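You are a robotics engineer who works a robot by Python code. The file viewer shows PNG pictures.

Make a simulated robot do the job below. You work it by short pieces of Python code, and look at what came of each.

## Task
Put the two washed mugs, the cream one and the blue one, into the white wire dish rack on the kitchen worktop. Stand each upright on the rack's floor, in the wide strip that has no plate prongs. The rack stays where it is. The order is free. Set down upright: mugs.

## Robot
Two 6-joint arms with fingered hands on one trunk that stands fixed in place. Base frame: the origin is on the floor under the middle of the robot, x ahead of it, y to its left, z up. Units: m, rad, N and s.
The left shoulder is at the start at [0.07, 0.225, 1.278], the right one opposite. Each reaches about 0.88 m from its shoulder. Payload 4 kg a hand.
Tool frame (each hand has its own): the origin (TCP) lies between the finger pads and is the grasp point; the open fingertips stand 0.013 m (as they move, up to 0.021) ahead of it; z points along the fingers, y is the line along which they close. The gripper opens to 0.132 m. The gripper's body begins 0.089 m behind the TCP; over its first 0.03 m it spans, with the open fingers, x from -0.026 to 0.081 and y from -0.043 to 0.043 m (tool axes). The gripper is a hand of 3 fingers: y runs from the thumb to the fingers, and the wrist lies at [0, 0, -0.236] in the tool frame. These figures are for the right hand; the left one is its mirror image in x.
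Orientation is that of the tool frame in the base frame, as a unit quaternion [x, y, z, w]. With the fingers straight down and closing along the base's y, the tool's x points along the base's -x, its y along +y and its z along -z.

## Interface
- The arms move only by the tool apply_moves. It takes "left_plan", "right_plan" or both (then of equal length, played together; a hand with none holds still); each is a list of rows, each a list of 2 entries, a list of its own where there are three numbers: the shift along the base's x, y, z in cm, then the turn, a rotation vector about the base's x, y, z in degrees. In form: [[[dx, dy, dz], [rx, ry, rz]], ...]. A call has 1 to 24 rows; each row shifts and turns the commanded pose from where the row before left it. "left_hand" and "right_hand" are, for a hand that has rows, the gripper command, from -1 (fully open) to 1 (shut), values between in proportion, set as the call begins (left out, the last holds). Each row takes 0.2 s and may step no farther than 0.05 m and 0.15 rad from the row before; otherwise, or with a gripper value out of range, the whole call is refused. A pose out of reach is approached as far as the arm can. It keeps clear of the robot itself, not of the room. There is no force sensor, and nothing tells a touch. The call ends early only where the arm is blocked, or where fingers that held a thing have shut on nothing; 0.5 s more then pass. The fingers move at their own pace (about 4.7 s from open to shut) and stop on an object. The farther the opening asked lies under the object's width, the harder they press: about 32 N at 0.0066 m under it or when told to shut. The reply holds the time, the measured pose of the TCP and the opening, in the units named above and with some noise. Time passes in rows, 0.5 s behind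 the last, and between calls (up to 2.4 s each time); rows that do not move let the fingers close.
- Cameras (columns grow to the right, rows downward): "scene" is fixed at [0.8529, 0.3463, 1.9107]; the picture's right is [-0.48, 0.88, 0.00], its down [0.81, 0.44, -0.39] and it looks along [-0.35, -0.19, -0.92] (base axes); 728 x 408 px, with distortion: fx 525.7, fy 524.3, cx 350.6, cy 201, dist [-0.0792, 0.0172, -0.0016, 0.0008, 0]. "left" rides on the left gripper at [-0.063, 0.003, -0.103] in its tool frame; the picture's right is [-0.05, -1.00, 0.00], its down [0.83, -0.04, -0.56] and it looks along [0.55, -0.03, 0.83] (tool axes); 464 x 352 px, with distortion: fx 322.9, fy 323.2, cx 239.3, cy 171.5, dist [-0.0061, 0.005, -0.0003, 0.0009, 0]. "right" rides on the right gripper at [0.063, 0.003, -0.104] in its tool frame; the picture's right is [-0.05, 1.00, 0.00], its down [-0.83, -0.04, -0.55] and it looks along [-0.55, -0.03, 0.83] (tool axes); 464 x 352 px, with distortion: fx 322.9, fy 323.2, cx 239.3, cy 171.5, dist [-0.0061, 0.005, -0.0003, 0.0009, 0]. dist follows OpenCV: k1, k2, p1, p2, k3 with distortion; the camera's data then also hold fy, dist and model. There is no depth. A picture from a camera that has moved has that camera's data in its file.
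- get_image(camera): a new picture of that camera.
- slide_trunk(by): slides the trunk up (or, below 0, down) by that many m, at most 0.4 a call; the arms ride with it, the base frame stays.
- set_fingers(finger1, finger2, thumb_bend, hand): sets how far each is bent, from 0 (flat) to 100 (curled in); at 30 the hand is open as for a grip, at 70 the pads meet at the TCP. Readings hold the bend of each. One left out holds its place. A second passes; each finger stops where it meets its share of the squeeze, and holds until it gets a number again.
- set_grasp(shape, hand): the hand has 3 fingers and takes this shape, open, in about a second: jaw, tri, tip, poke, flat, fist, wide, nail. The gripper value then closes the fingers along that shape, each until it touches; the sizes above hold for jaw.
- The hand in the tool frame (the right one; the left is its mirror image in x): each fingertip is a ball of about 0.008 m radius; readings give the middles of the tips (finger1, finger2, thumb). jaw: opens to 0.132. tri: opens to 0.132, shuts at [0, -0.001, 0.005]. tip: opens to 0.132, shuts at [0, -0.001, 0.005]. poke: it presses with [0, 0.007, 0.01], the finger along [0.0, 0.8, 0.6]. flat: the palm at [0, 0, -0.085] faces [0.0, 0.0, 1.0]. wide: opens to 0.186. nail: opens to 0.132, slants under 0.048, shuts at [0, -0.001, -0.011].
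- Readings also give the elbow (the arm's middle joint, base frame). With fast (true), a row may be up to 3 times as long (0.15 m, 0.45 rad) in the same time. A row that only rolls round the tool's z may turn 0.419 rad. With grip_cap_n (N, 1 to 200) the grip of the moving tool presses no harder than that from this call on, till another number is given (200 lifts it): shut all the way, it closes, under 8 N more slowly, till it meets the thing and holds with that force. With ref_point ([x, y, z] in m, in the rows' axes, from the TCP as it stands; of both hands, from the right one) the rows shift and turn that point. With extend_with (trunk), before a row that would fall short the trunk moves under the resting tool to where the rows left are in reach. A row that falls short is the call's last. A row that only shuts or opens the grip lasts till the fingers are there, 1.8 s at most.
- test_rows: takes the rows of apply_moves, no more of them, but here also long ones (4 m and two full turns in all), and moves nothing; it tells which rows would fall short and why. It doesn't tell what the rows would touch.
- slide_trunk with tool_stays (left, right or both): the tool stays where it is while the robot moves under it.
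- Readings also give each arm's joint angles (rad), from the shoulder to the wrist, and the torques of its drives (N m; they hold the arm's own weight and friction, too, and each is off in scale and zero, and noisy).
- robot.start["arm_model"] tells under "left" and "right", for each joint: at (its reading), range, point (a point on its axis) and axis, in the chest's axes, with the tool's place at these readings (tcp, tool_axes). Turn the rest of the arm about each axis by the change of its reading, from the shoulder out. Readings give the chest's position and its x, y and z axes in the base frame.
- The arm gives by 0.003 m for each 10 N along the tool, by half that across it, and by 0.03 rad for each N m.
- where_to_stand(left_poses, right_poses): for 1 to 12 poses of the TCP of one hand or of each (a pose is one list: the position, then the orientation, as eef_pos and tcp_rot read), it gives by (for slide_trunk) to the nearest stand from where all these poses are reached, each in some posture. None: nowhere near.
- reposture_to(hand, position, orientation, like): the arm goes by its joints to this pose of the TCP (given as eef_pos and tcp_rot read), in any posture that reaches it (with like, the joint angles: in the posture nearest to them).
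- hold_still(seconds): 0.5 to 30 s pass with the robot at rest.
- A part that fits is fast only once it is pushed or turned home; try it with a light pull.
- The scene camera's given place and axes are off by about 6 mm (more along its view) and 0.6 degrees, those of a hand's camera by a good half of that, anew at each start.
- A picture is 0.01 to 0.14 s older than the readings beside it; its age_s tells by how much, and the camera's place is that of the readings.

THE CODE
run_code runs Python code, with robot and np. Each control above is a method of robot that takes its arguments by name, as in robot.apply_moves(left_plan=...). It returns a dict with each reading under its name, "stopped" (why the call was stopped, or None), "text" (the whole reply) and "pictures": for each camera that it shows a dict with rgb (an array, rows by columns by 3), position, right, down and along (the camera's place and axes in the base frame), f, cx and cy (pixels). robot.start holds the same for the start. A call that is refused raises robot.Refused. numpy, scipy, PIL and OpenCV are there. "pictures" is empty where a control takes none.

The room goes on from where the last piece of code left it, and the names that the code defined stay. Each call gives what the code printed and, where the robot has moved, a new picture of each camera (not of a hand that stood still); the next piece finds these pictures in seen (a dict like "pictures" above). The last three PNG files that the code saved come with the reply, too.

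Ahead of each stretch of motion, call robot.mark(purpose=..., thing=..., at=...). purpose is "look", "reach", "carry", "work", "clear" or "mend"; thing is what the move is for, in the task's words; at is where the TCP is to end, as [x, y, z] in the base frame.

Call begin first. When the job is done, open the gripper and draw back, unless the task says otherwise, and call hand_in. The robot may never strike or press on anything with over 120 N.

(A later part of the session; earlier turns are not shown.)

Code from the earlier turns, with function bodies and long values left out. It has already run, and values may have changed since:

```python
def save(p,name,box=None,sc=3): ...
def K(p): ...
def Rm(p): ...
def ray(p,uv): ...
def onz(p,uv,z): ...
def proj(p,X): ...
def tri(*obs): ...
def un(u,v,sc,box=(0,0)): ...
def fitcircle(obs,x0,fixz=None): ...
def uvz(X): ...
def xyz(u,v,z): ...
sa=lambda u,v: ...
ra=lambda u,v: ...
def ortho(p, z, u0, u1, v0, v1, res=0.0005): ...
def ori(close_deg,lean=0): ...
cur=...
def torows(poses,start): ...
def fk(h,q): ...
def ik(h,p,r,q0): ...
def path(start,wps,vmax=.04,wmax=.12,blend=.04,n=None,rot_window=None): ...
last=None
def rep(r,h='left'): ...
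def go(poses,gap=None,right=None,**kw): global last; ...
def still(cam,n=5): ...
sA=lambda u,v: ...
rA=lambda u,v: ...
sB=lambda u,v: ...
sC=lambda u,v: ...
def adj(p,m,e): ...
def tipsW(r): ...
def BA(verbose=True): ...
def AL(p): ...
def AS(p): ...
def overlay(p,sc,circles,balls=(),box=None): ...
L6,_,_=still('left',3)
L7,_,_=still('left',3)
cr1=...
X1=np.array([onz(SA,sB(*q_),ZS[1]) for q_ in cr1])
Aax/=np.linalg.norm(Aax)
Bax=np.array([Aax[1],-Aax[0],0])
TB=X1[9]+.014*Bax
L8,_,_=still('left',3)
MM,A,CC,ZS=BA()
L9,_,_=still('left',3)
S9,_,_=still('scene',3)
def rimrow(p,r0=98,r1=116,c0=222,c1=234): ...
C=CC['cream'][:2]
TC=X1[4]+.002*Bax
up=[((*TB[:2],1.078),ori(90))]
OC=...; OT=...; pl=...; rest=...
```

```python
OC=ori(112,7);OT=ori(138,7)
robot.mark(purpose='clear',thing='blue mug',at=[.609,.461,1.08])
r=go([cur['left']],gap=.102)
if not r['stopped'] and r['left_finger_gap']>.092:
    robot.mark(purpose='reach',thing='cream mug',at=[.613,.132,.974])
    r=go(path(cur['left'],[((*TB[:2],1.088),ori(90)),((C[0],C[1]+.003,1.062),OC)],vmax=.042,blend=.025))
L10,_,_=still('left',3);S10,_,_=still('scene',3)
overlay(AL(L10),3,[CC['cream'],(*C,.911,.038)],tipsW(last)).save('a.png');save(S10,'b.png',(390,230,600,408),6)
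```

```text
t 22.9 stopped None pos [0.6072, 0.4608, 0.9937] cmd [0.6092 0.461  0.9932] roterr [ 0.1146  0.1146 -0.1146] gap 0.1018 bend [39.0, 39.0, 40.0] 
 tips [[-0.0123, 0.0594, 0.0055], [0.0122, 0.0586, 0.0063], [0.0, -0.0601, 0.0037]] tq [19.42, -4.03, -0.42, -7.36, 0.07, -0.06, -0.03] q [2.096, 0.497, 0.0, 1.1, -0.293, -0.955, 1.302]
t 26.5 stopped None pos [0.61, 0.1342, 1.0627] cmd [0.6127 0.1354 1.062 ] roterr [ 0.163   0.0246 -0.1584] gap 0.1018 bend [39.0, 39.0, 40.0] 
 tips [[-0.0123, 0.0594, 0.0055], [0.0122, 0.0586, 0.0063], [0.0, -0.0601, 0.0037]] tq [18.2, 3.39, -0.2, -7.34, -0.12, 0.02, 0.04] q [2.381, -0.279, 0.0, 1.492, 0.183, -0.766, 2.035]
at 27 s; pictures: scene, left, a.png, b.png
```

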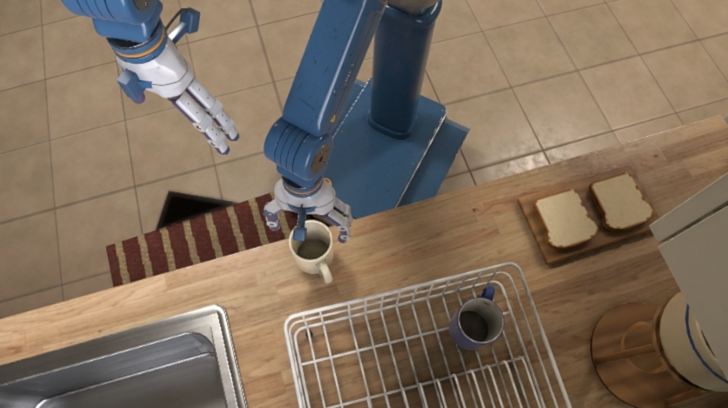

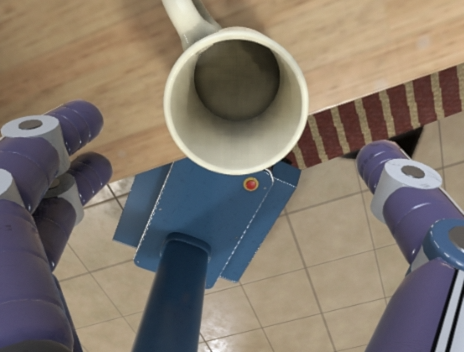

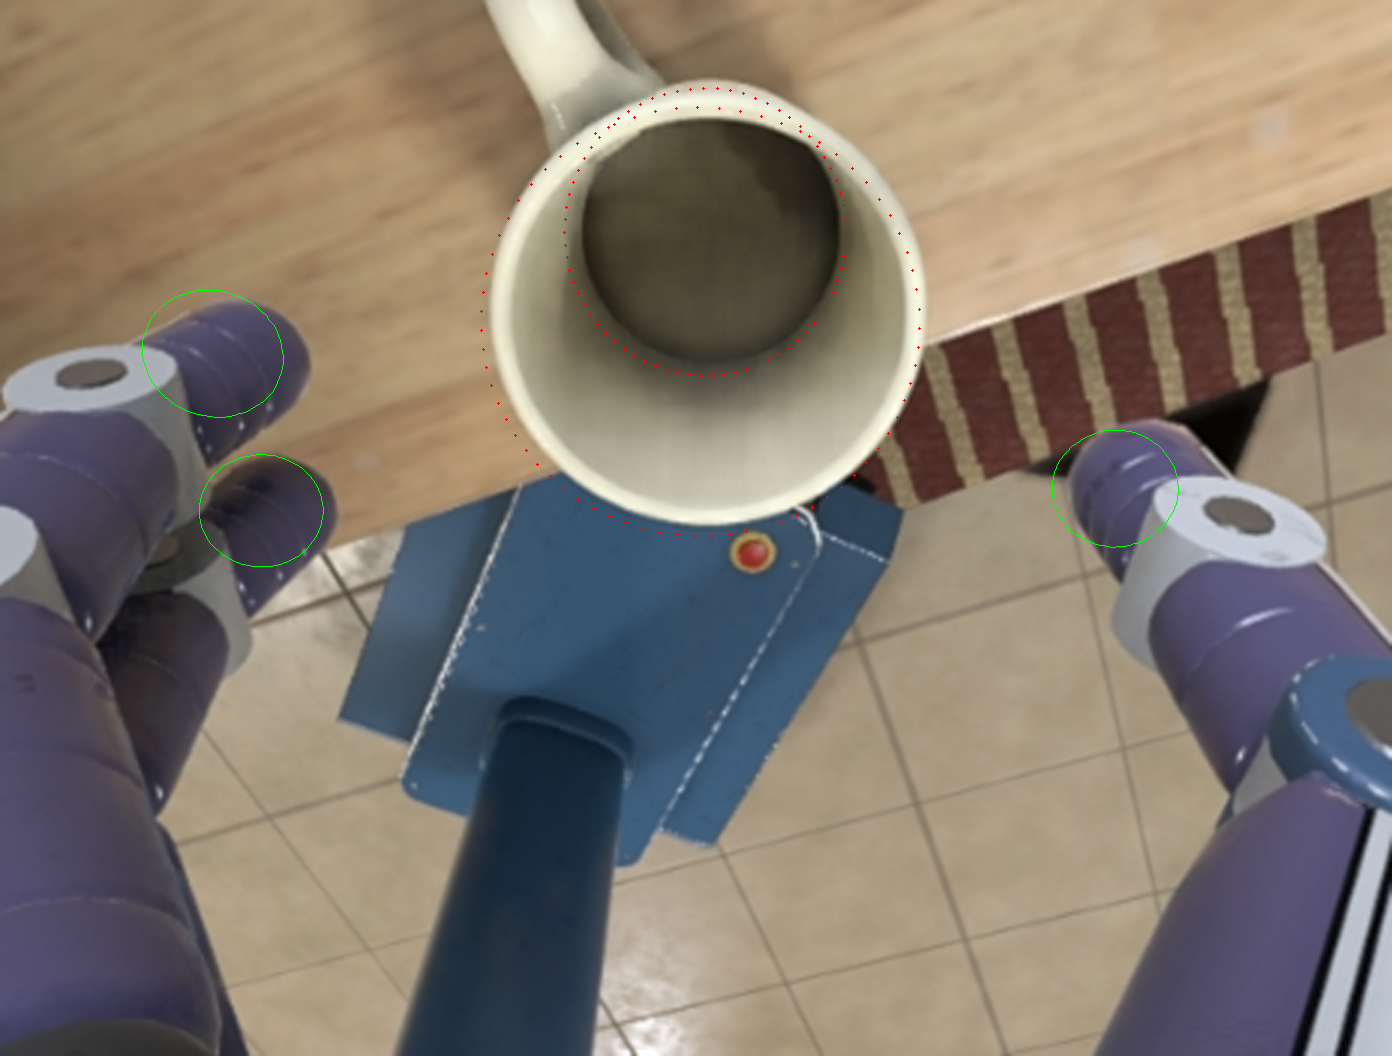

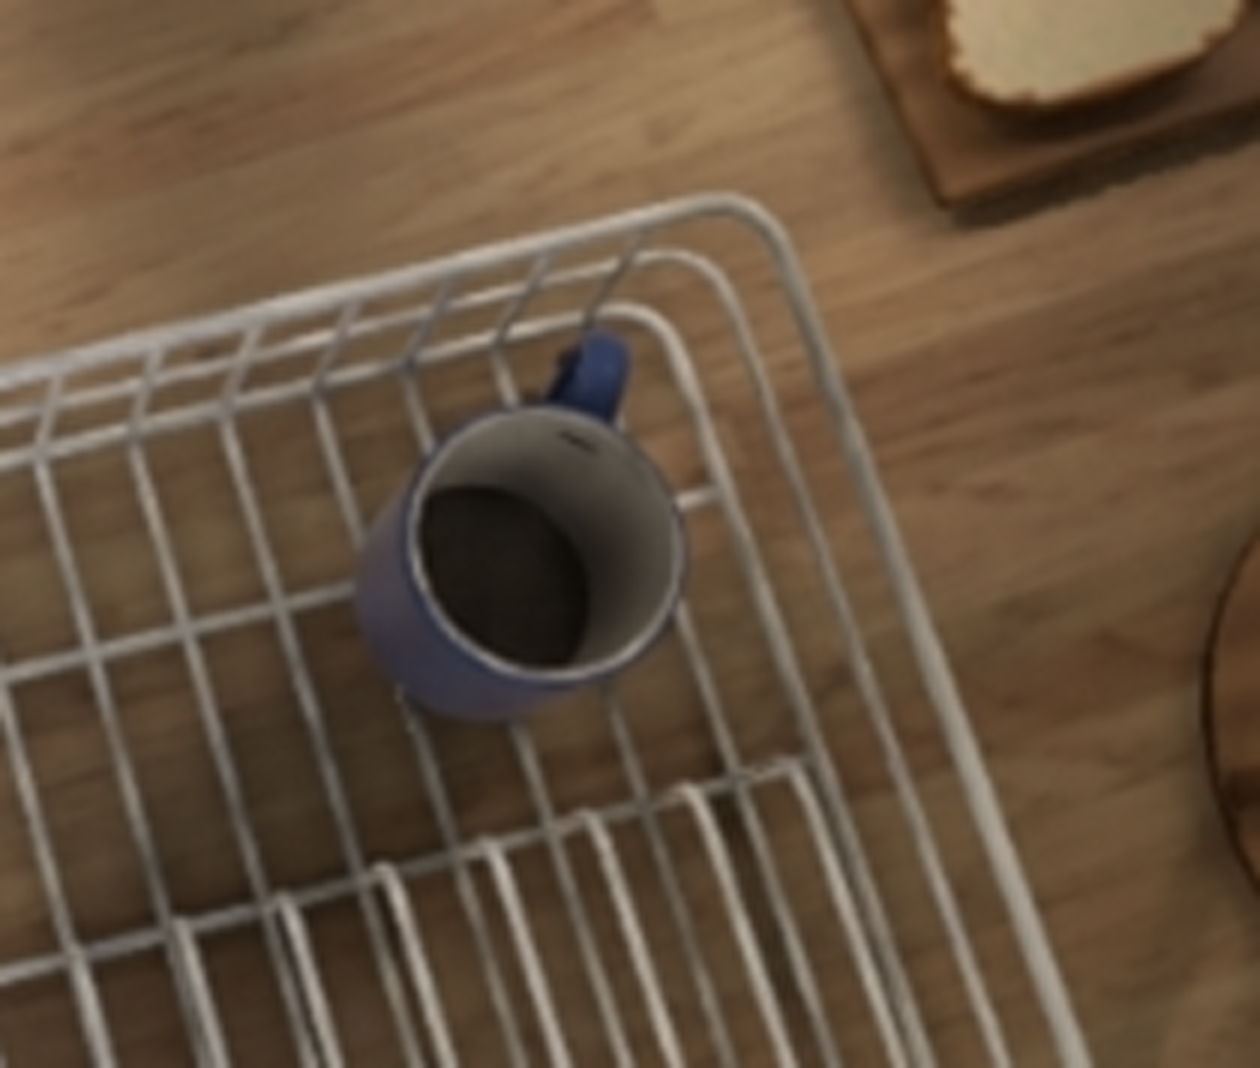

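```python
robot.mark(purpose='reach',thing='cream mug',at=[.613,.132,.973])
GC=np.array([.614,.1328,.974])
r=go(path(cur['left'],[(GC,OC)]))
L11,_,_=still('left',3);S11,_,_=still('scene',3)
overlay(AL(L11),3,[CC['cream'],(*C,.911,.038)],tipsW(last)).save('a.png');overlay(AS(S11),8,[CC['cream']],tipsW(last),(240,185,410,300)).save('b.png')
```

```text
t 27.9 stopped None pos [0.6116, 0.131, 0.9746] cmd [0.614  0.1328 0.974 ] roterr [ 0.2684  0.0451 -0.0393] gap 0.1018 bend [39.0, 39.0, 40.0] 
 tips [[-0.0123, 0.0594, 0.0055], [0.0122, 0.0586, 0.0063], [0.0, -0.0601, 0.0037]] tq [19.94, 2.07, -0.23, -5.76, 0.06, 0.19, -0.02] q [2.201, -0.283, 0.0, 1.478, 0.154, -0.599, 2.072]
at 28 s; pictures: scene, left, a.png, b.png
```

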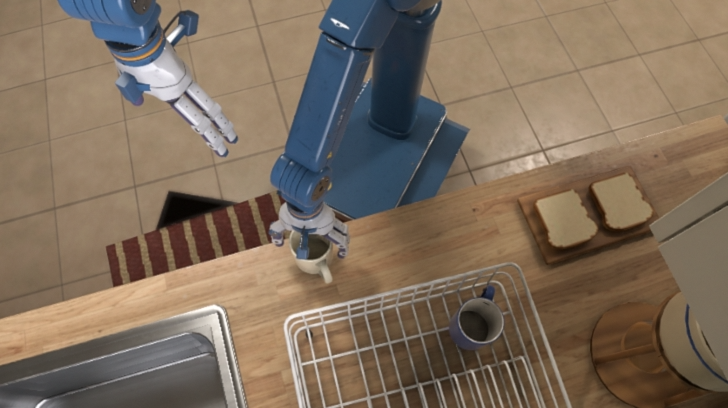

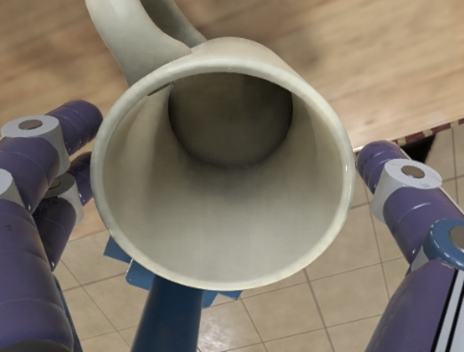

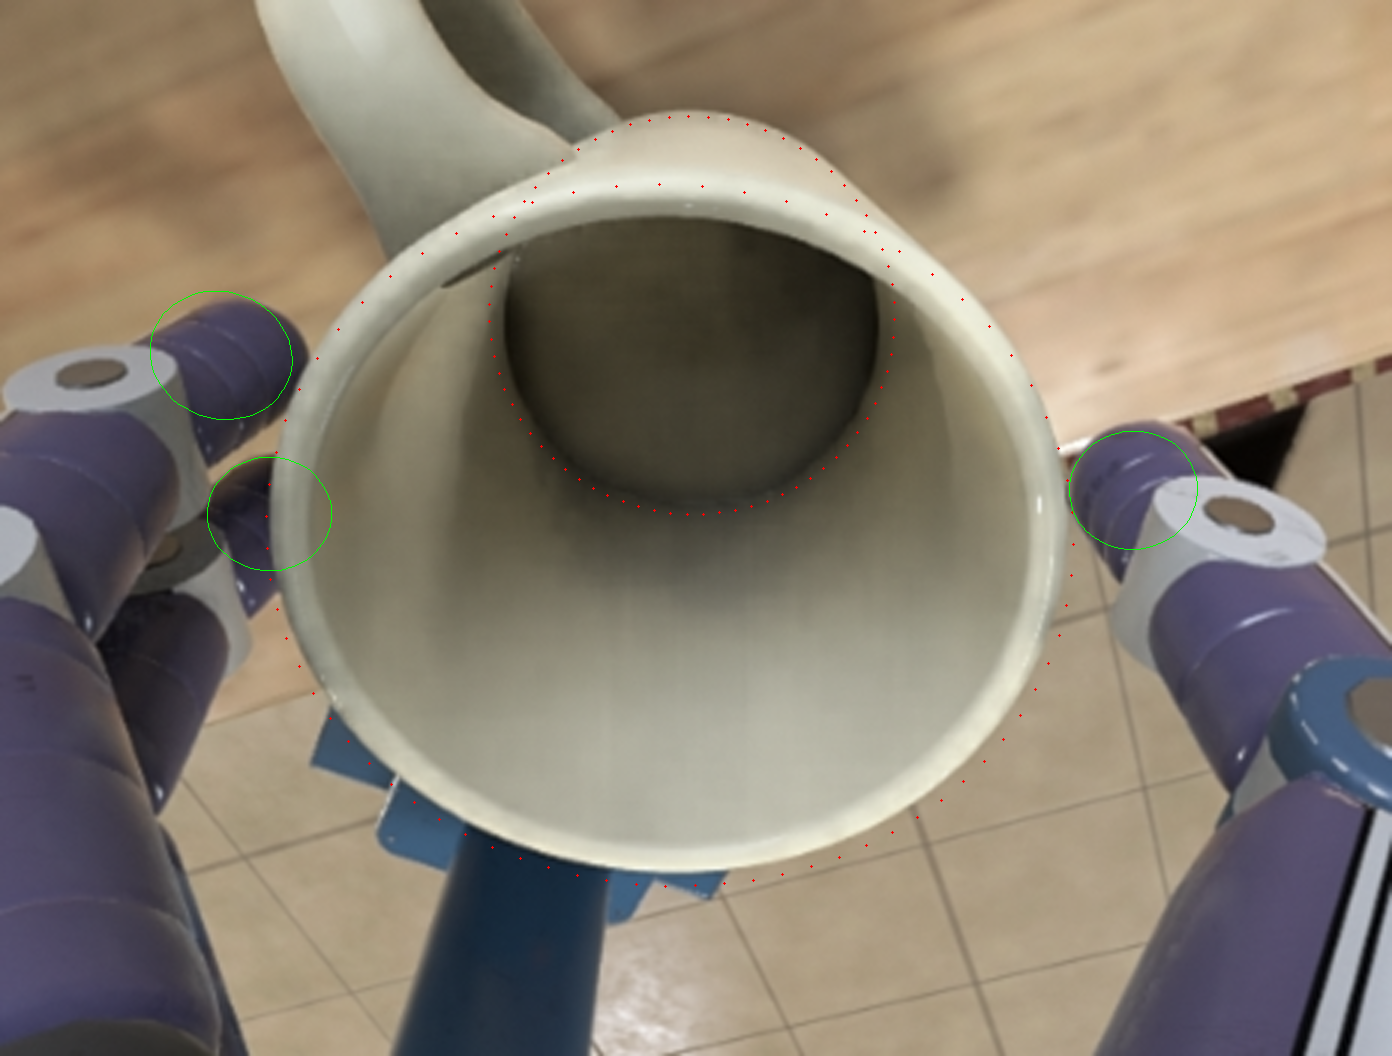

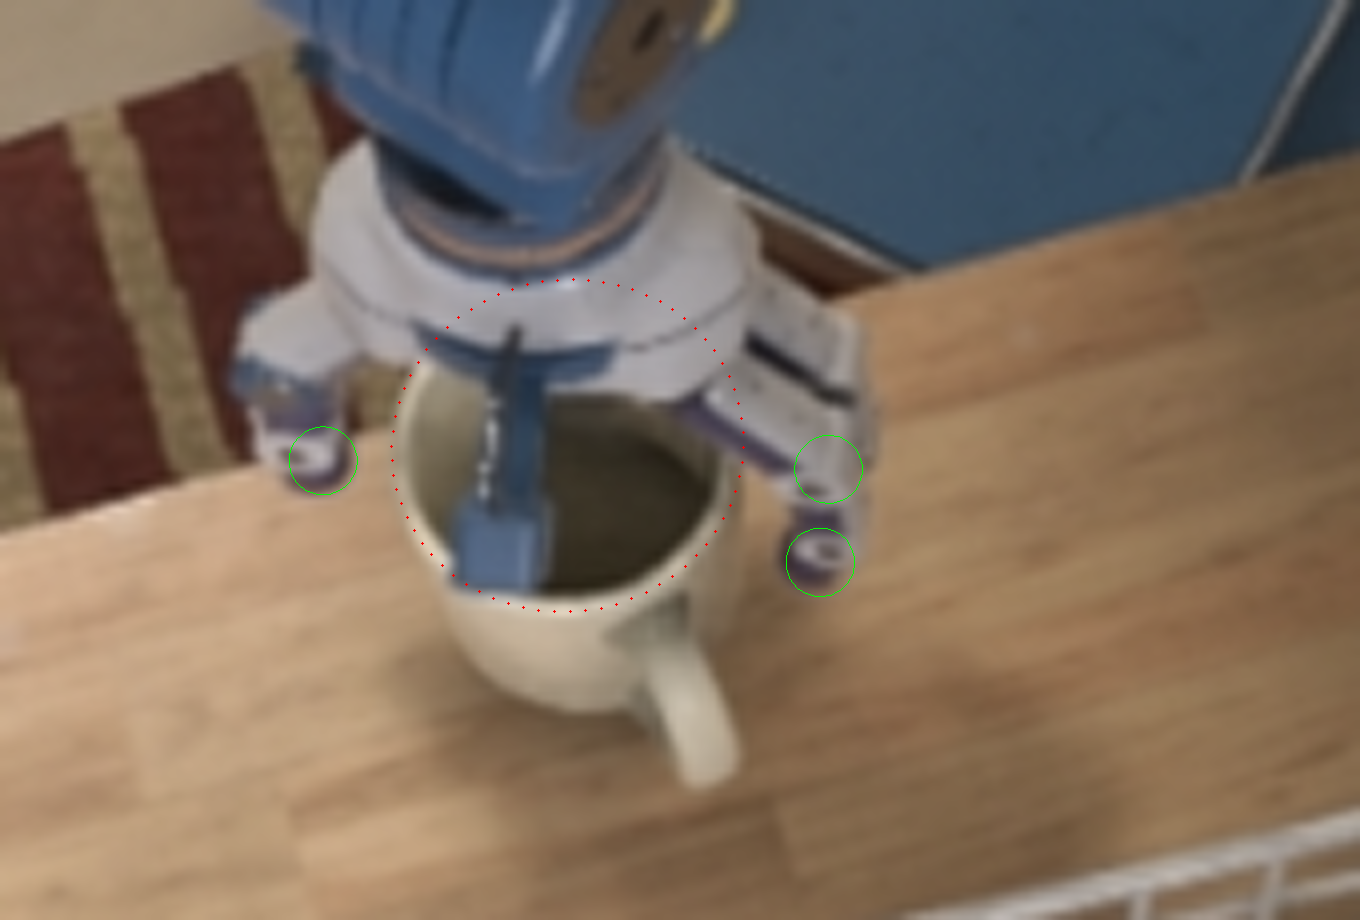

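```python
robot.mark(purpose='reach',thing='cream mug',at=[.6135,.132,.974])
GC=GC+[.0018,.0012,0]
r=go([(GC,OC)]*4,gap=.070,grip_cap_n=14)
L12,_,_=still('left',3);S12,_,_=still('scene',3)
overlay(AL(L12),3,[CC['cream'],(*C,.911,.038)],tipsW(last)).save('a.png');overlay(AS(S12),8,[CC['cream']],tipsW(last),(240,185,410,300)).save('b.png')
```

```text
t 29.2 stopped None pos [0.6136, 0.1322, 0.9746] cmd [0.6158 0.134  0.974 ] roterr [0.2615 0.0438 0.073 ] gap 0.0735 bend [48.0, 48.0, 48.0] 
 tips [[-0.0122, 0.0443, 0.006], [0.0114, 0.0437, 0.0054], [-0.0002, -0.0446, 0.0034]] tq [19.62, 2.18, -0.34, -6.78, -0.07, 0.06, 0.02] q [2.192, -0.276, 0.0, 1.464, 0.143, -0.606, 2.075]
at 29 s; pictures: scene, left, a.png, b.png
```

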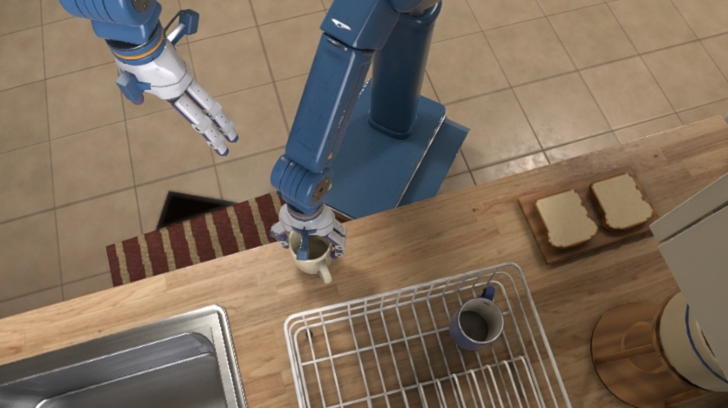

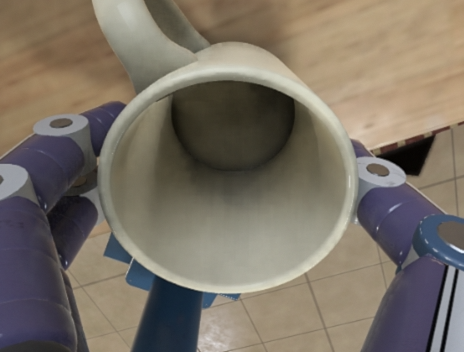

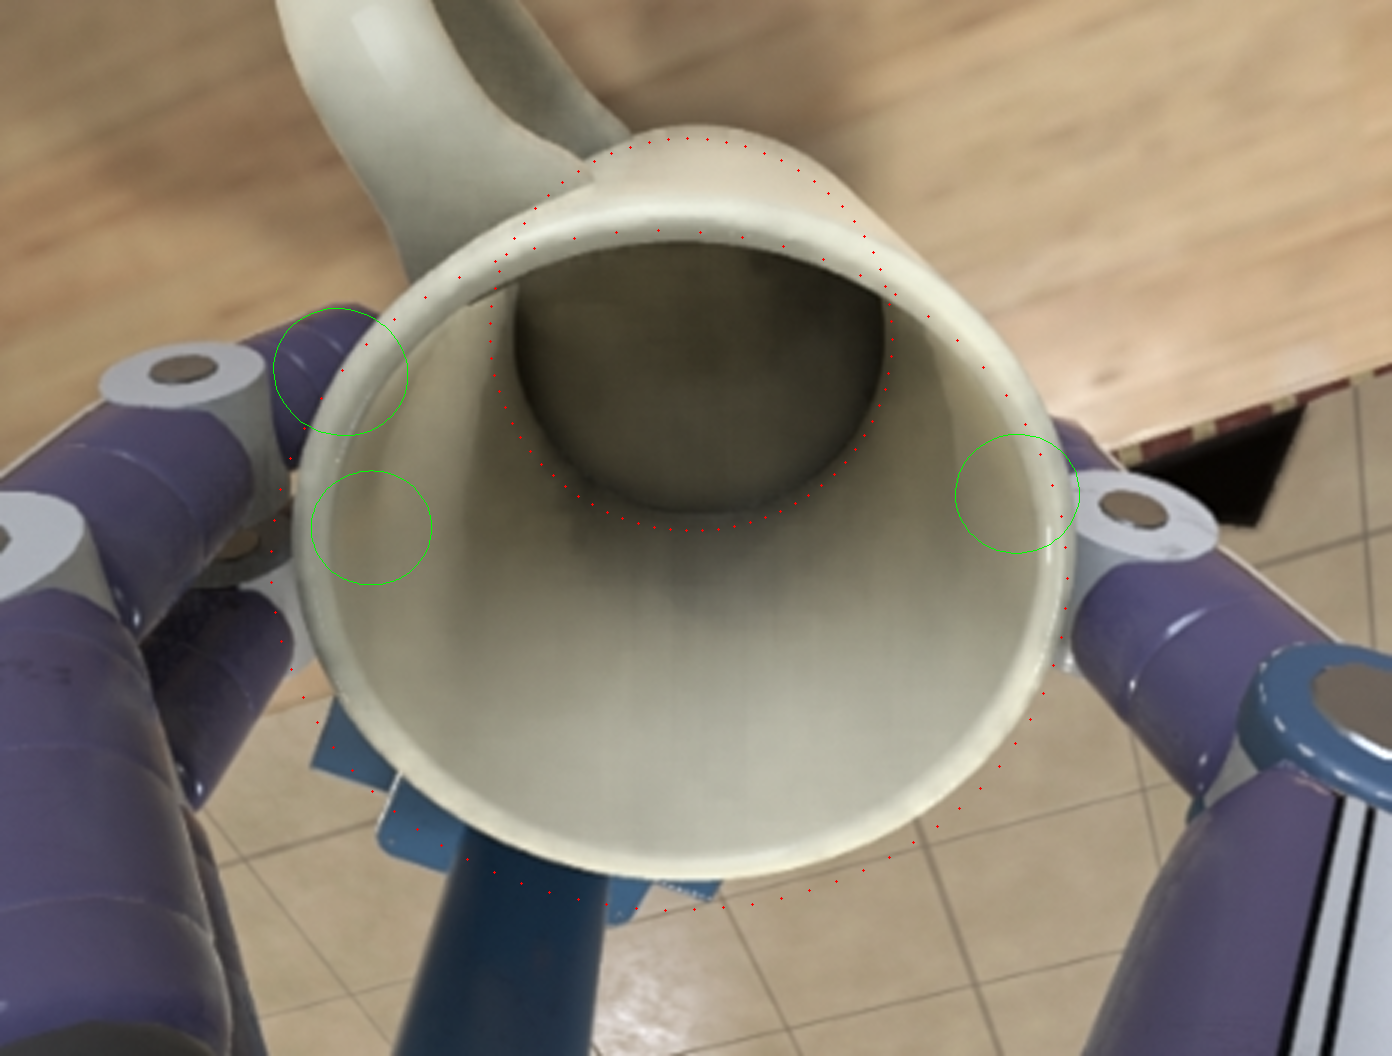

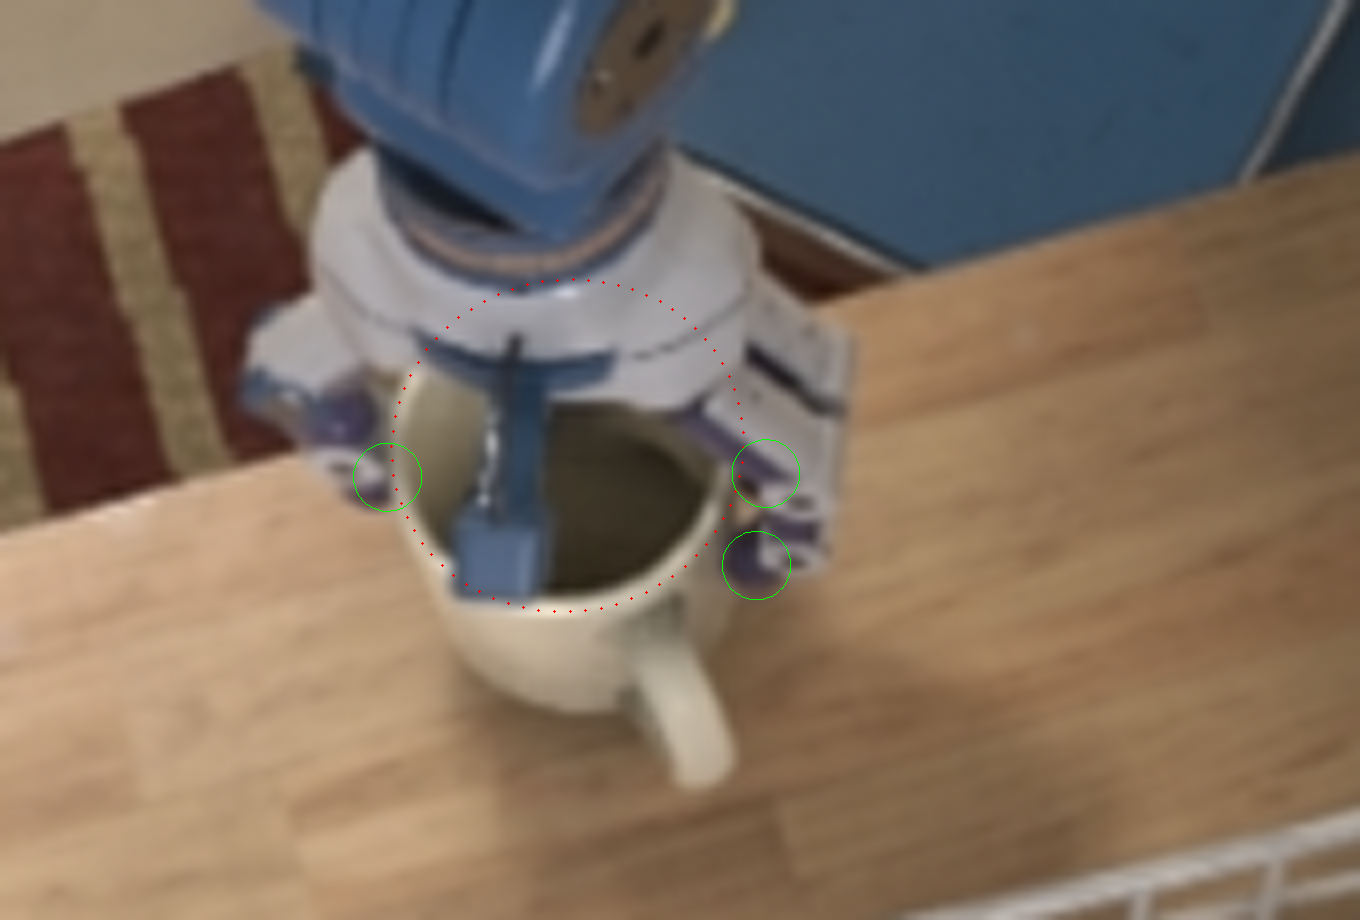

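```python
rgc=last
robot.mark(purpose='carry',thing='cream mug',at=[float(TC[0]),float(TC[1]),.996])
r=go(path(cur['left'],[(GC+[0,.002,.028],OC)],n=3),gap=.0668,grip_cap_n=14)
L13,_,_=still('left',3);S13,_,_=still('scene',3)
save(L13,'a.png',sc=3)
print([round(rimrow(p,62,88),2) for p in(L12,L13)])
```

```text
t 30.9 stopped None pos [0.6159, 0.1352, 1.0005] cmd [0.6158 0.136  1.002 ] roterr [0.1274 0.1342 0.0675] gap 0.0702 bend [49.0, 49.0, 49.0] 
 tips [[-0.0124, 0.043, 0.0054], [0.0116, 0.043, 0.0054], [-0.0001, -0.044, 0.0041]] tq [21.89, 2.25, -0.4, -7.32, 0.02, 0.27, -0.03] q [2.255, -0.272, 0.0, 1.478, 0.157, -0.653, 2.058]
[np.float64(67.52), np.float64(67.07)]
at 31 s; pictures: scene, left, a.png
```

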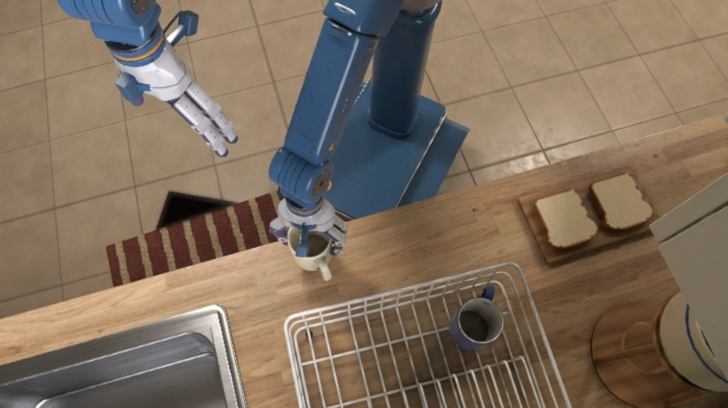

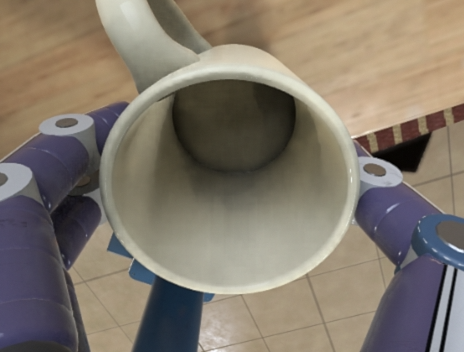

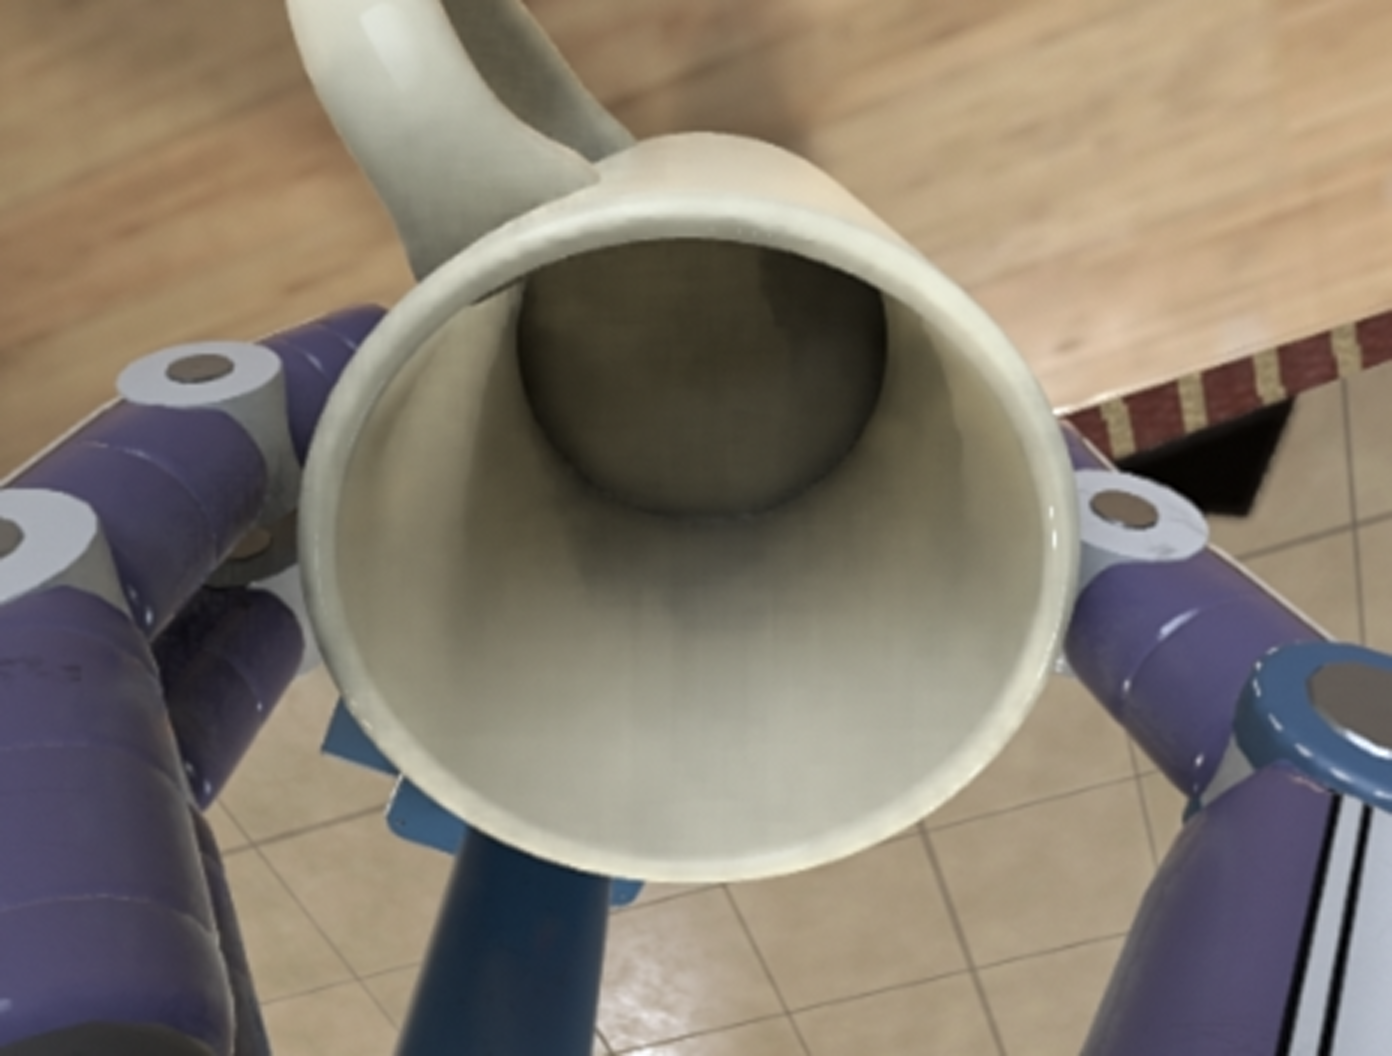

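```python
SA=A['S'];X1=np.array([onz(SA,sB(*q_),ZS[1]) for q_ in cr1])
TC=X1[4]+.001*Bax+.001*Aax;print(TC)
pl=path(cur['left'],[((.616,.148,1.126),ori(113,7)),((*TC[:2],1.126),OT),((*TC[:2],1.052),OT)],vmax=.033,blend=.03)
t=robot.test_rows(left_plan=torows(pl,cur['left']))['text'];print(t)
if 'every row' in t:
    robot.mark(purpose='carry',thing='cream mug',at=[float(TC[0]),float(TC[1]),.996])
    r=go(pl)
L14,_,_=still('left',3);S14,_,_=still('scene',3)
save(L14,'a.png',sc=3);save(S14,'b.png',(310,250,520,408),6)
```

```text
[0.6979 0.342  0.9284]
every row is in reach
left fingertips at the last pose, as now bent (base frame): [[0.673, 0.379, 1.047], [0.657, 0.362, 1.045], [0.729, 0.312, 1.047]]
t 34.2 stopped None pos [0.6963, 0.3406, 1.0497] cmd [0.6979 0.342  1.052 ] roterr [ 0.1501  0.2898 -0.0907] gap 0.0702 bend [49.0, 49.0, 49.0] 
 tips [[-0.0124, 0.043, 0.0054], [0.0116, 0.043, 0.0054], [-0.0001, -0.044, 0.0041]] tq [24.68, -1.11, -0.44, -9.21, -0.17, 0.23, 0.04] q [2.086, 0.176, 0.0, 0.969, -0.194, -1.012, 2.342]
at 34 s; pictures: scene, left, a.png, b.png
```

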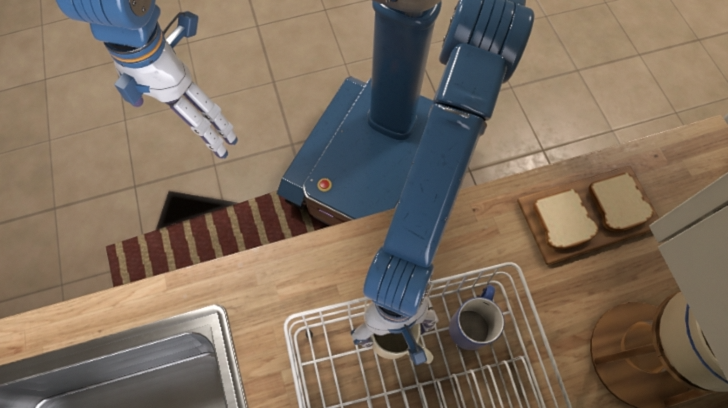

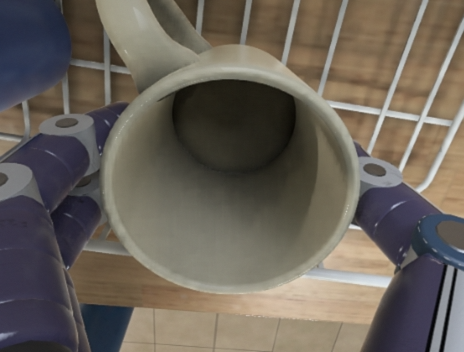

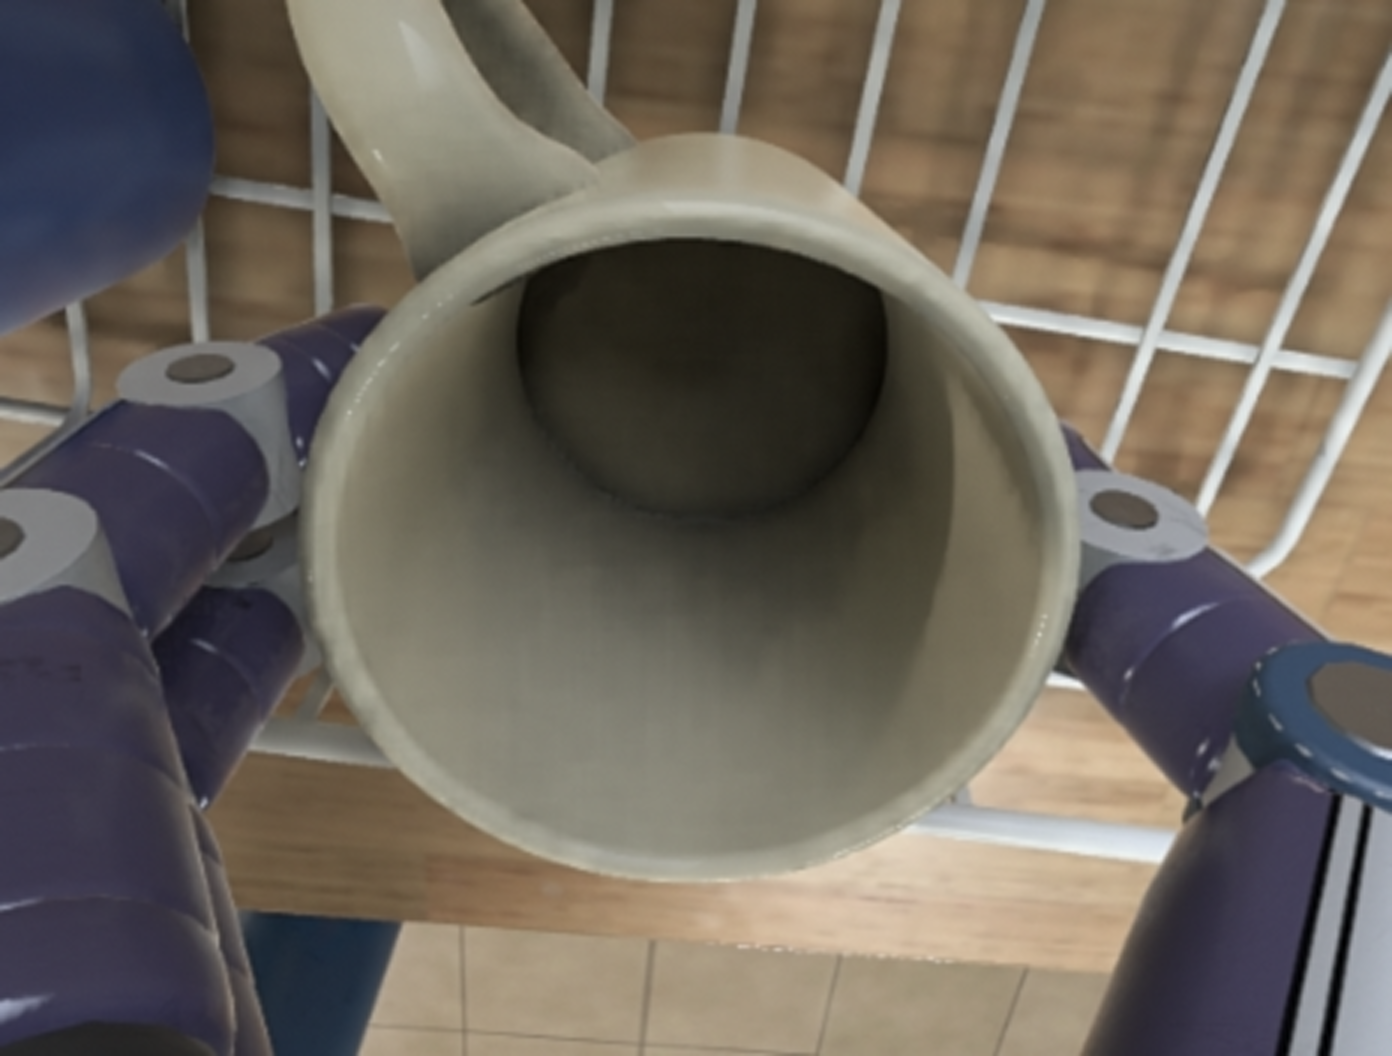

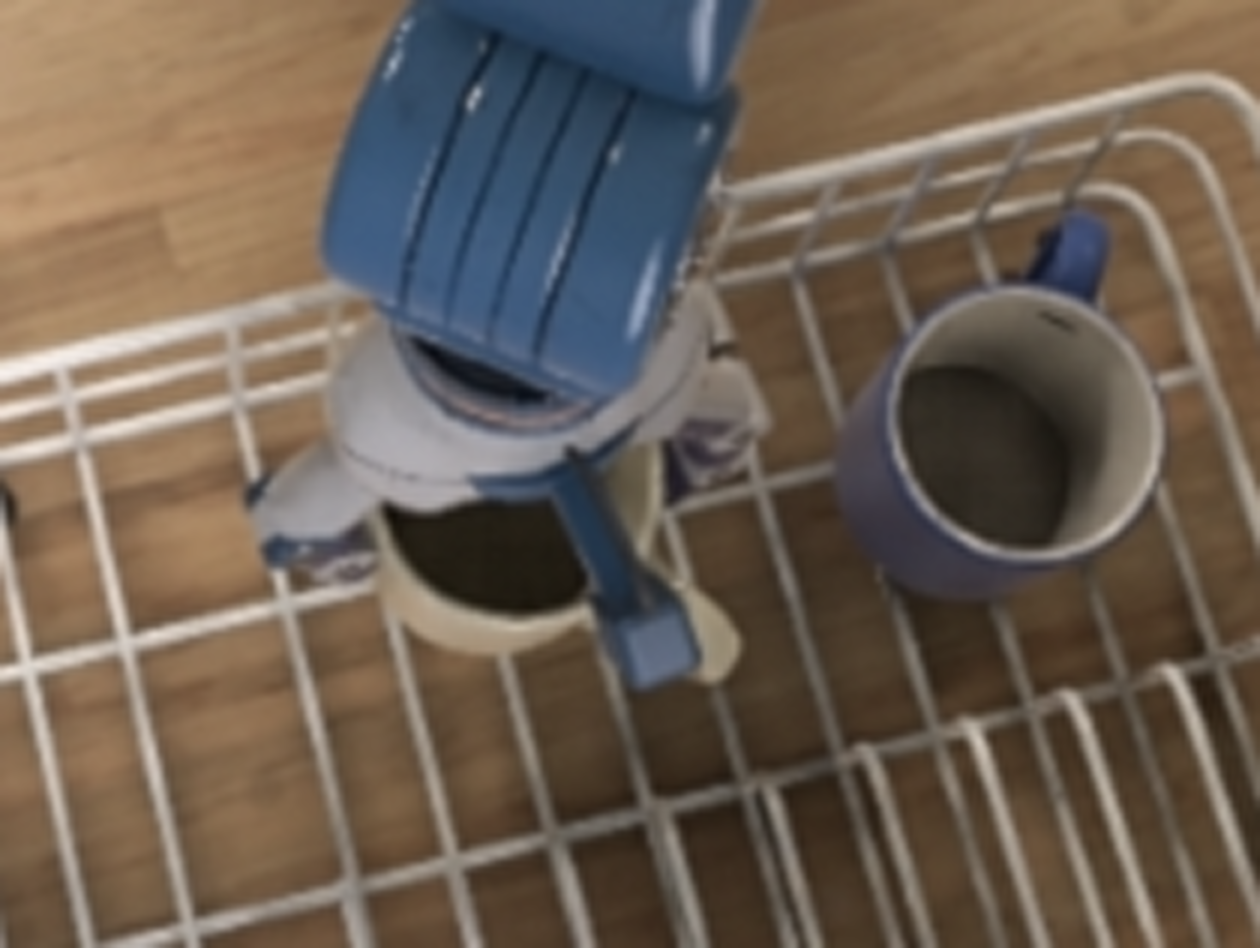

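```python
rim=[un(*q_,3) for q_ in[(300,550),(340,385),(420,280),(560,212),(700,196),(880,232),(1020,350),(1080,540),(1040,690),(920,822),(700,882),(500,835),(375,745)]]
cc,e=fitcircle([(AL(L14),rim)],[.7,.34,1.08,.04],1.0497+.031);d=np.r_[cc[:2],0]-X1[4];print(cc,d@Aax,d@Bax)
d2=onz(SA,un(722,680,6,(310,250)),1.045)-X1[4];print('handle',d2@Aax,d2@Bax)
sh=np.clip(-(d@Aax),-.004,.004)*Aax+.004*Bax
T2=TC+sh
robot.mark(purpose='carry',thing='cream mug',at=[float(T2[0]),float(T2[1]),.996])
r=go([(np.array([*(TC+sh*f)[:2],z]),OT) for f,z in((.4,1.040),(.8,1.022),(1,1.008),(1,1.000),(1,.9962))])
L15,_,_=still('left',3);S15,_,_=still('scene',3)
save(L15,'a.png',sc=3);save(S15,'b.png',(310,250,520,408),6)
```

```text
[ 0.6989  0.3408 -0.2518  0.0397] -0.0005154785383925339 0.0009608208737901702
handle 0.042839148549952924 0.06069776665331343
t 35.6 stopped None pos [0.6974, 0.3431, 0.9982] cmd [0.7006 0.345  0.9962] roterr [ 0.1451  0.0371 -0.2074] gap 0.0702 bend [49.0, 49.0, 49.0] 
 tips [[-0.0124, 0.043, 0.0054], [0.0116, 0.043, 0.0054], [-0.0001, -0.044, 0.0041]] tq [22.21, -0.55, -0.27, -7.45, -0.03, -0.12, -0.03] q [1.965, 0.178, 0.0, 0.906, -0.18, -0.953, 2.334]
at 36 s; pictures: scene, right, left, a.png, b.png
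```

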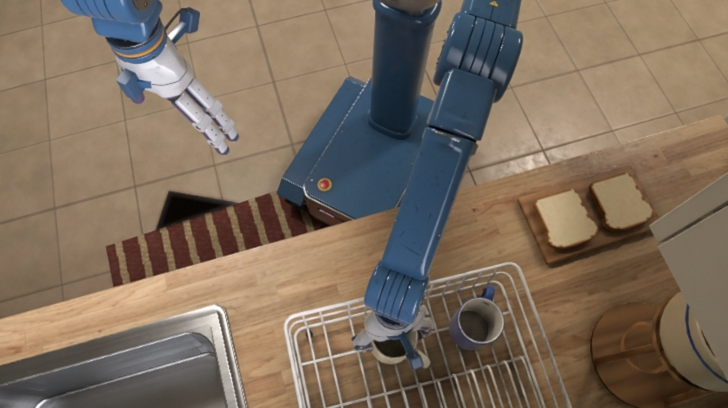

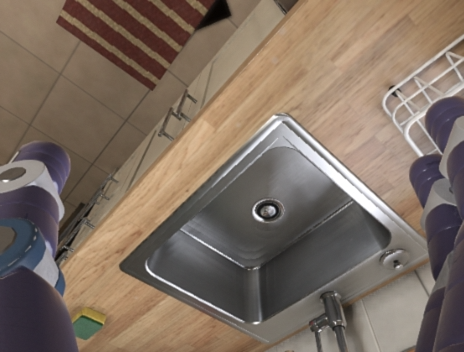

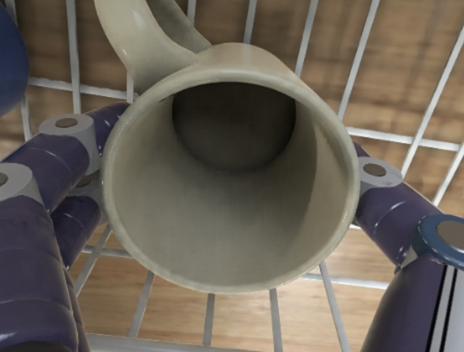

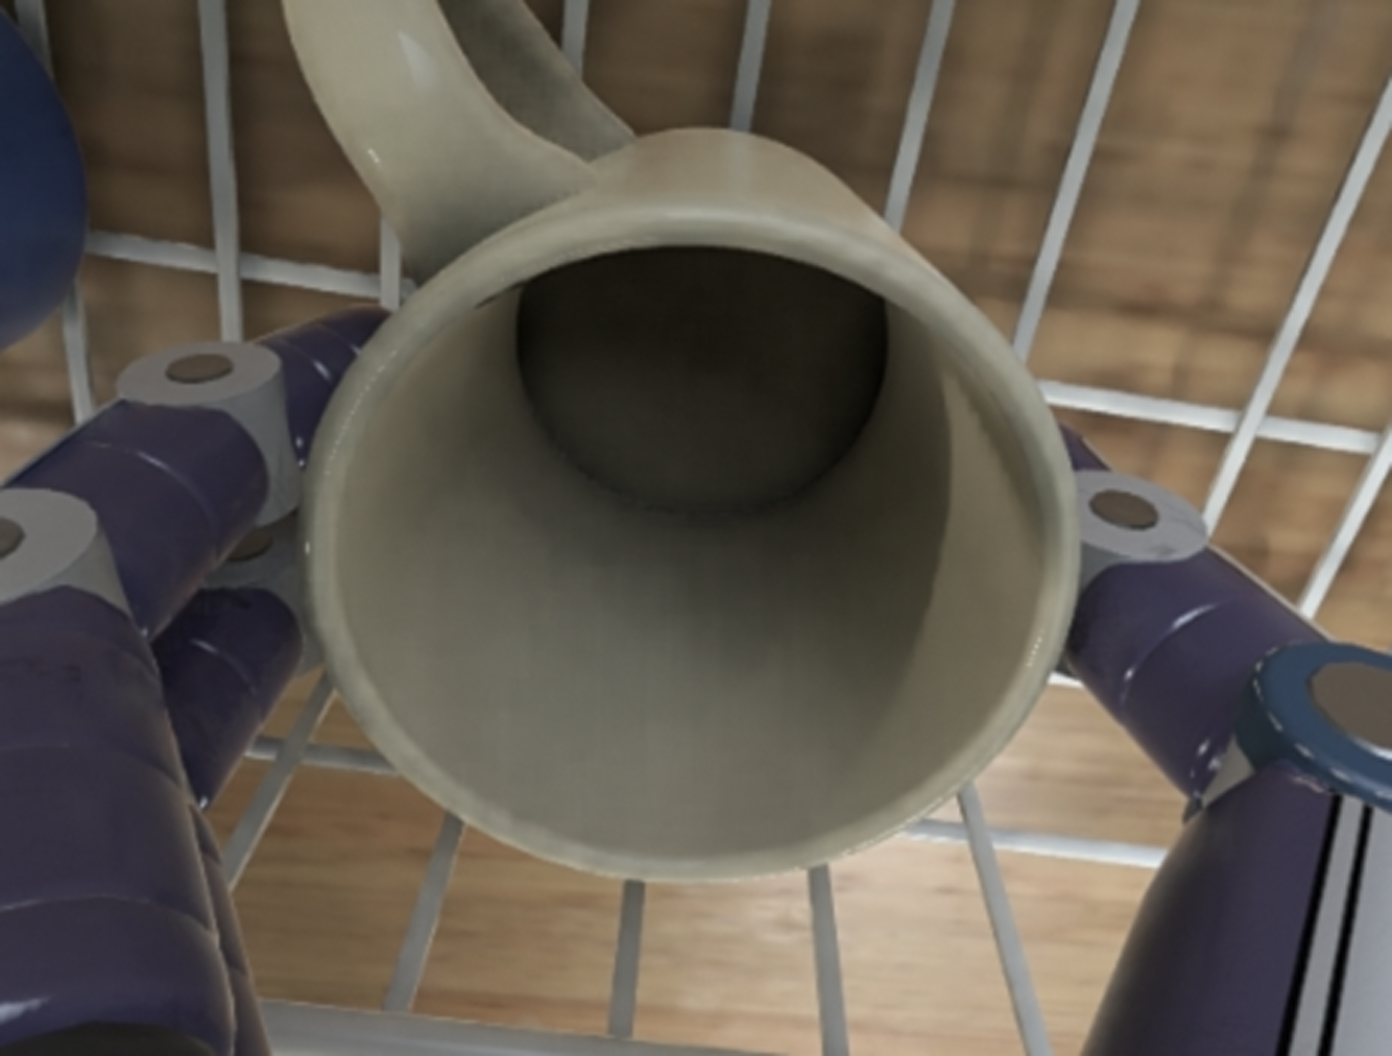

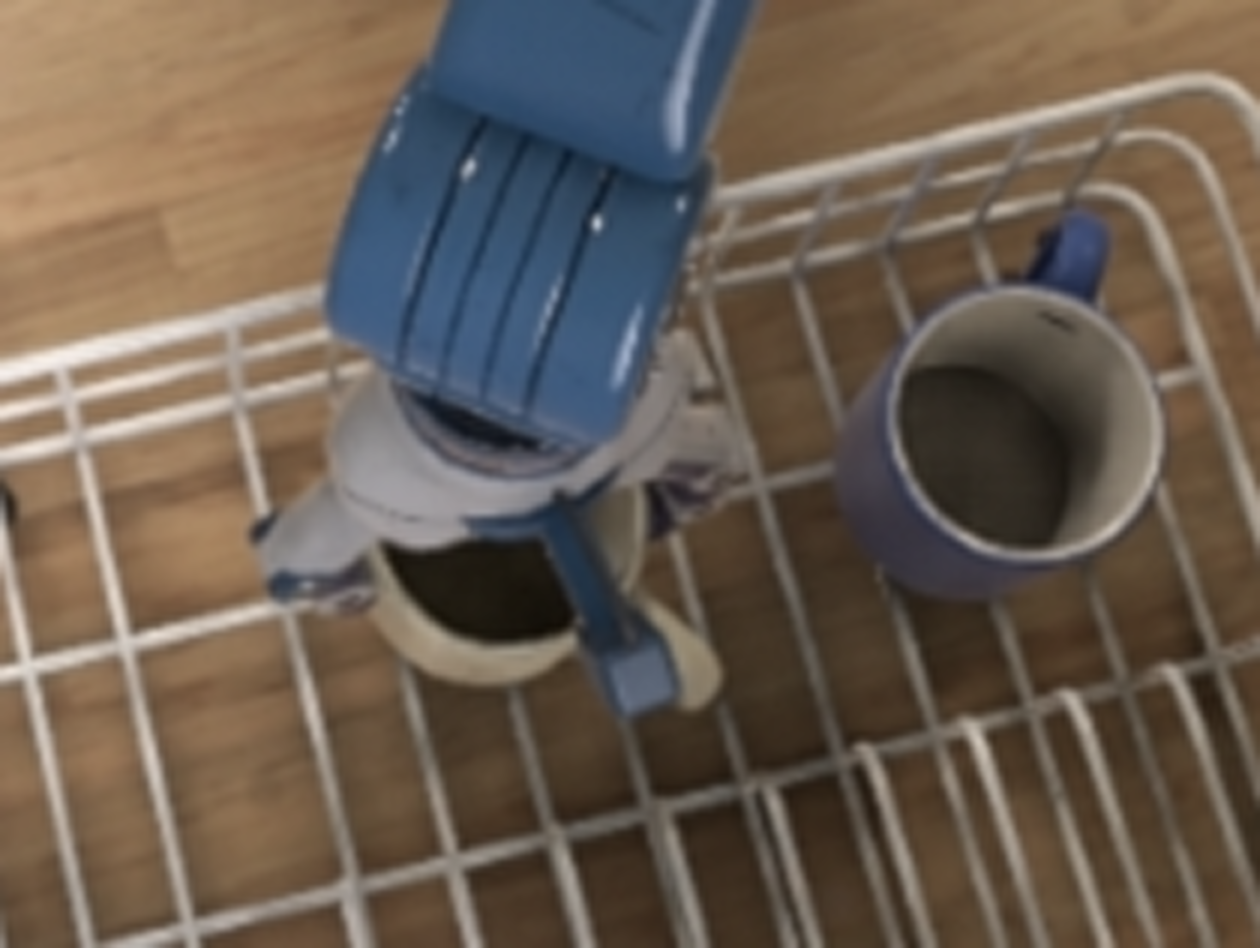

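```python
END=(.575,.30,1.17)
pl=path(cur['left'],[((T2[0]-.002,T2[1]-.002,1.105),OT),(END,ori(125,7))],vmax=.04,blend=.03)
t=robot.test_rows(left_plan=torows(pl,cur['left']))['text'];print(t)
robot.mark(purpose='clear',thing='cream mug',at=list(END))
r=go([cur['left']],gap=.102)
if 'every row' in t and not r['stopped'] and r['left_finger_gap']>.093:
    r=go(pl)
S16,_,_=still('scene',4)
save(S16,'b.png',(270,240,590,408),5)
```

```text
every row is in reach
left fingertips at the last pose, as now bent (base frame): [[0.559, 0.342, 1.165], [0.539, 0.328, 1.163], [0.599, 0.263, 1.165]]
t 37.7 stopped None pos [0.7005, 0.344, 0.9948] cmd [0.7006 0.345  0.9962] roterr [ 0.2181  0.4529 -0.337 ] gap 0.1016 bend [39.0, 39.0, 40.0] 
 tips [[-0.0123, 0.0582, 0.0065], [0.012, 0.0586, 0.0055], [0.0001, -0.0596, 0.004]] tq [23.51, -0.4, -0.29, -7.95, -0.14, 0.14, 0.03] q [1.948, 0.176, 0.0, 0.88, -0.173, -0.965, 2.328]
t 39.8 stopped None pos [0.5733, 0.2992, 1.1686] cmd [0.575 0.3   1.17 ] roterr [0.4885 0.1739 0.2661] gap 0.1016 bend [39.0, 39.0, 40.0] 
 tips [[-0.0123, 0.0582, 0.0065], [0.012, 0.0586, 0.0055], [0.0001, -0.0596, 0.004]] tq [15.86, -1.98, -0.35, -8.09, 0.0, 0.01, 0.0] q [2.637, 0.162, 0.0, 1.593, -0.26, -0.941, 2.241]
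at 40 s; pictures: scene, left, b.png
```

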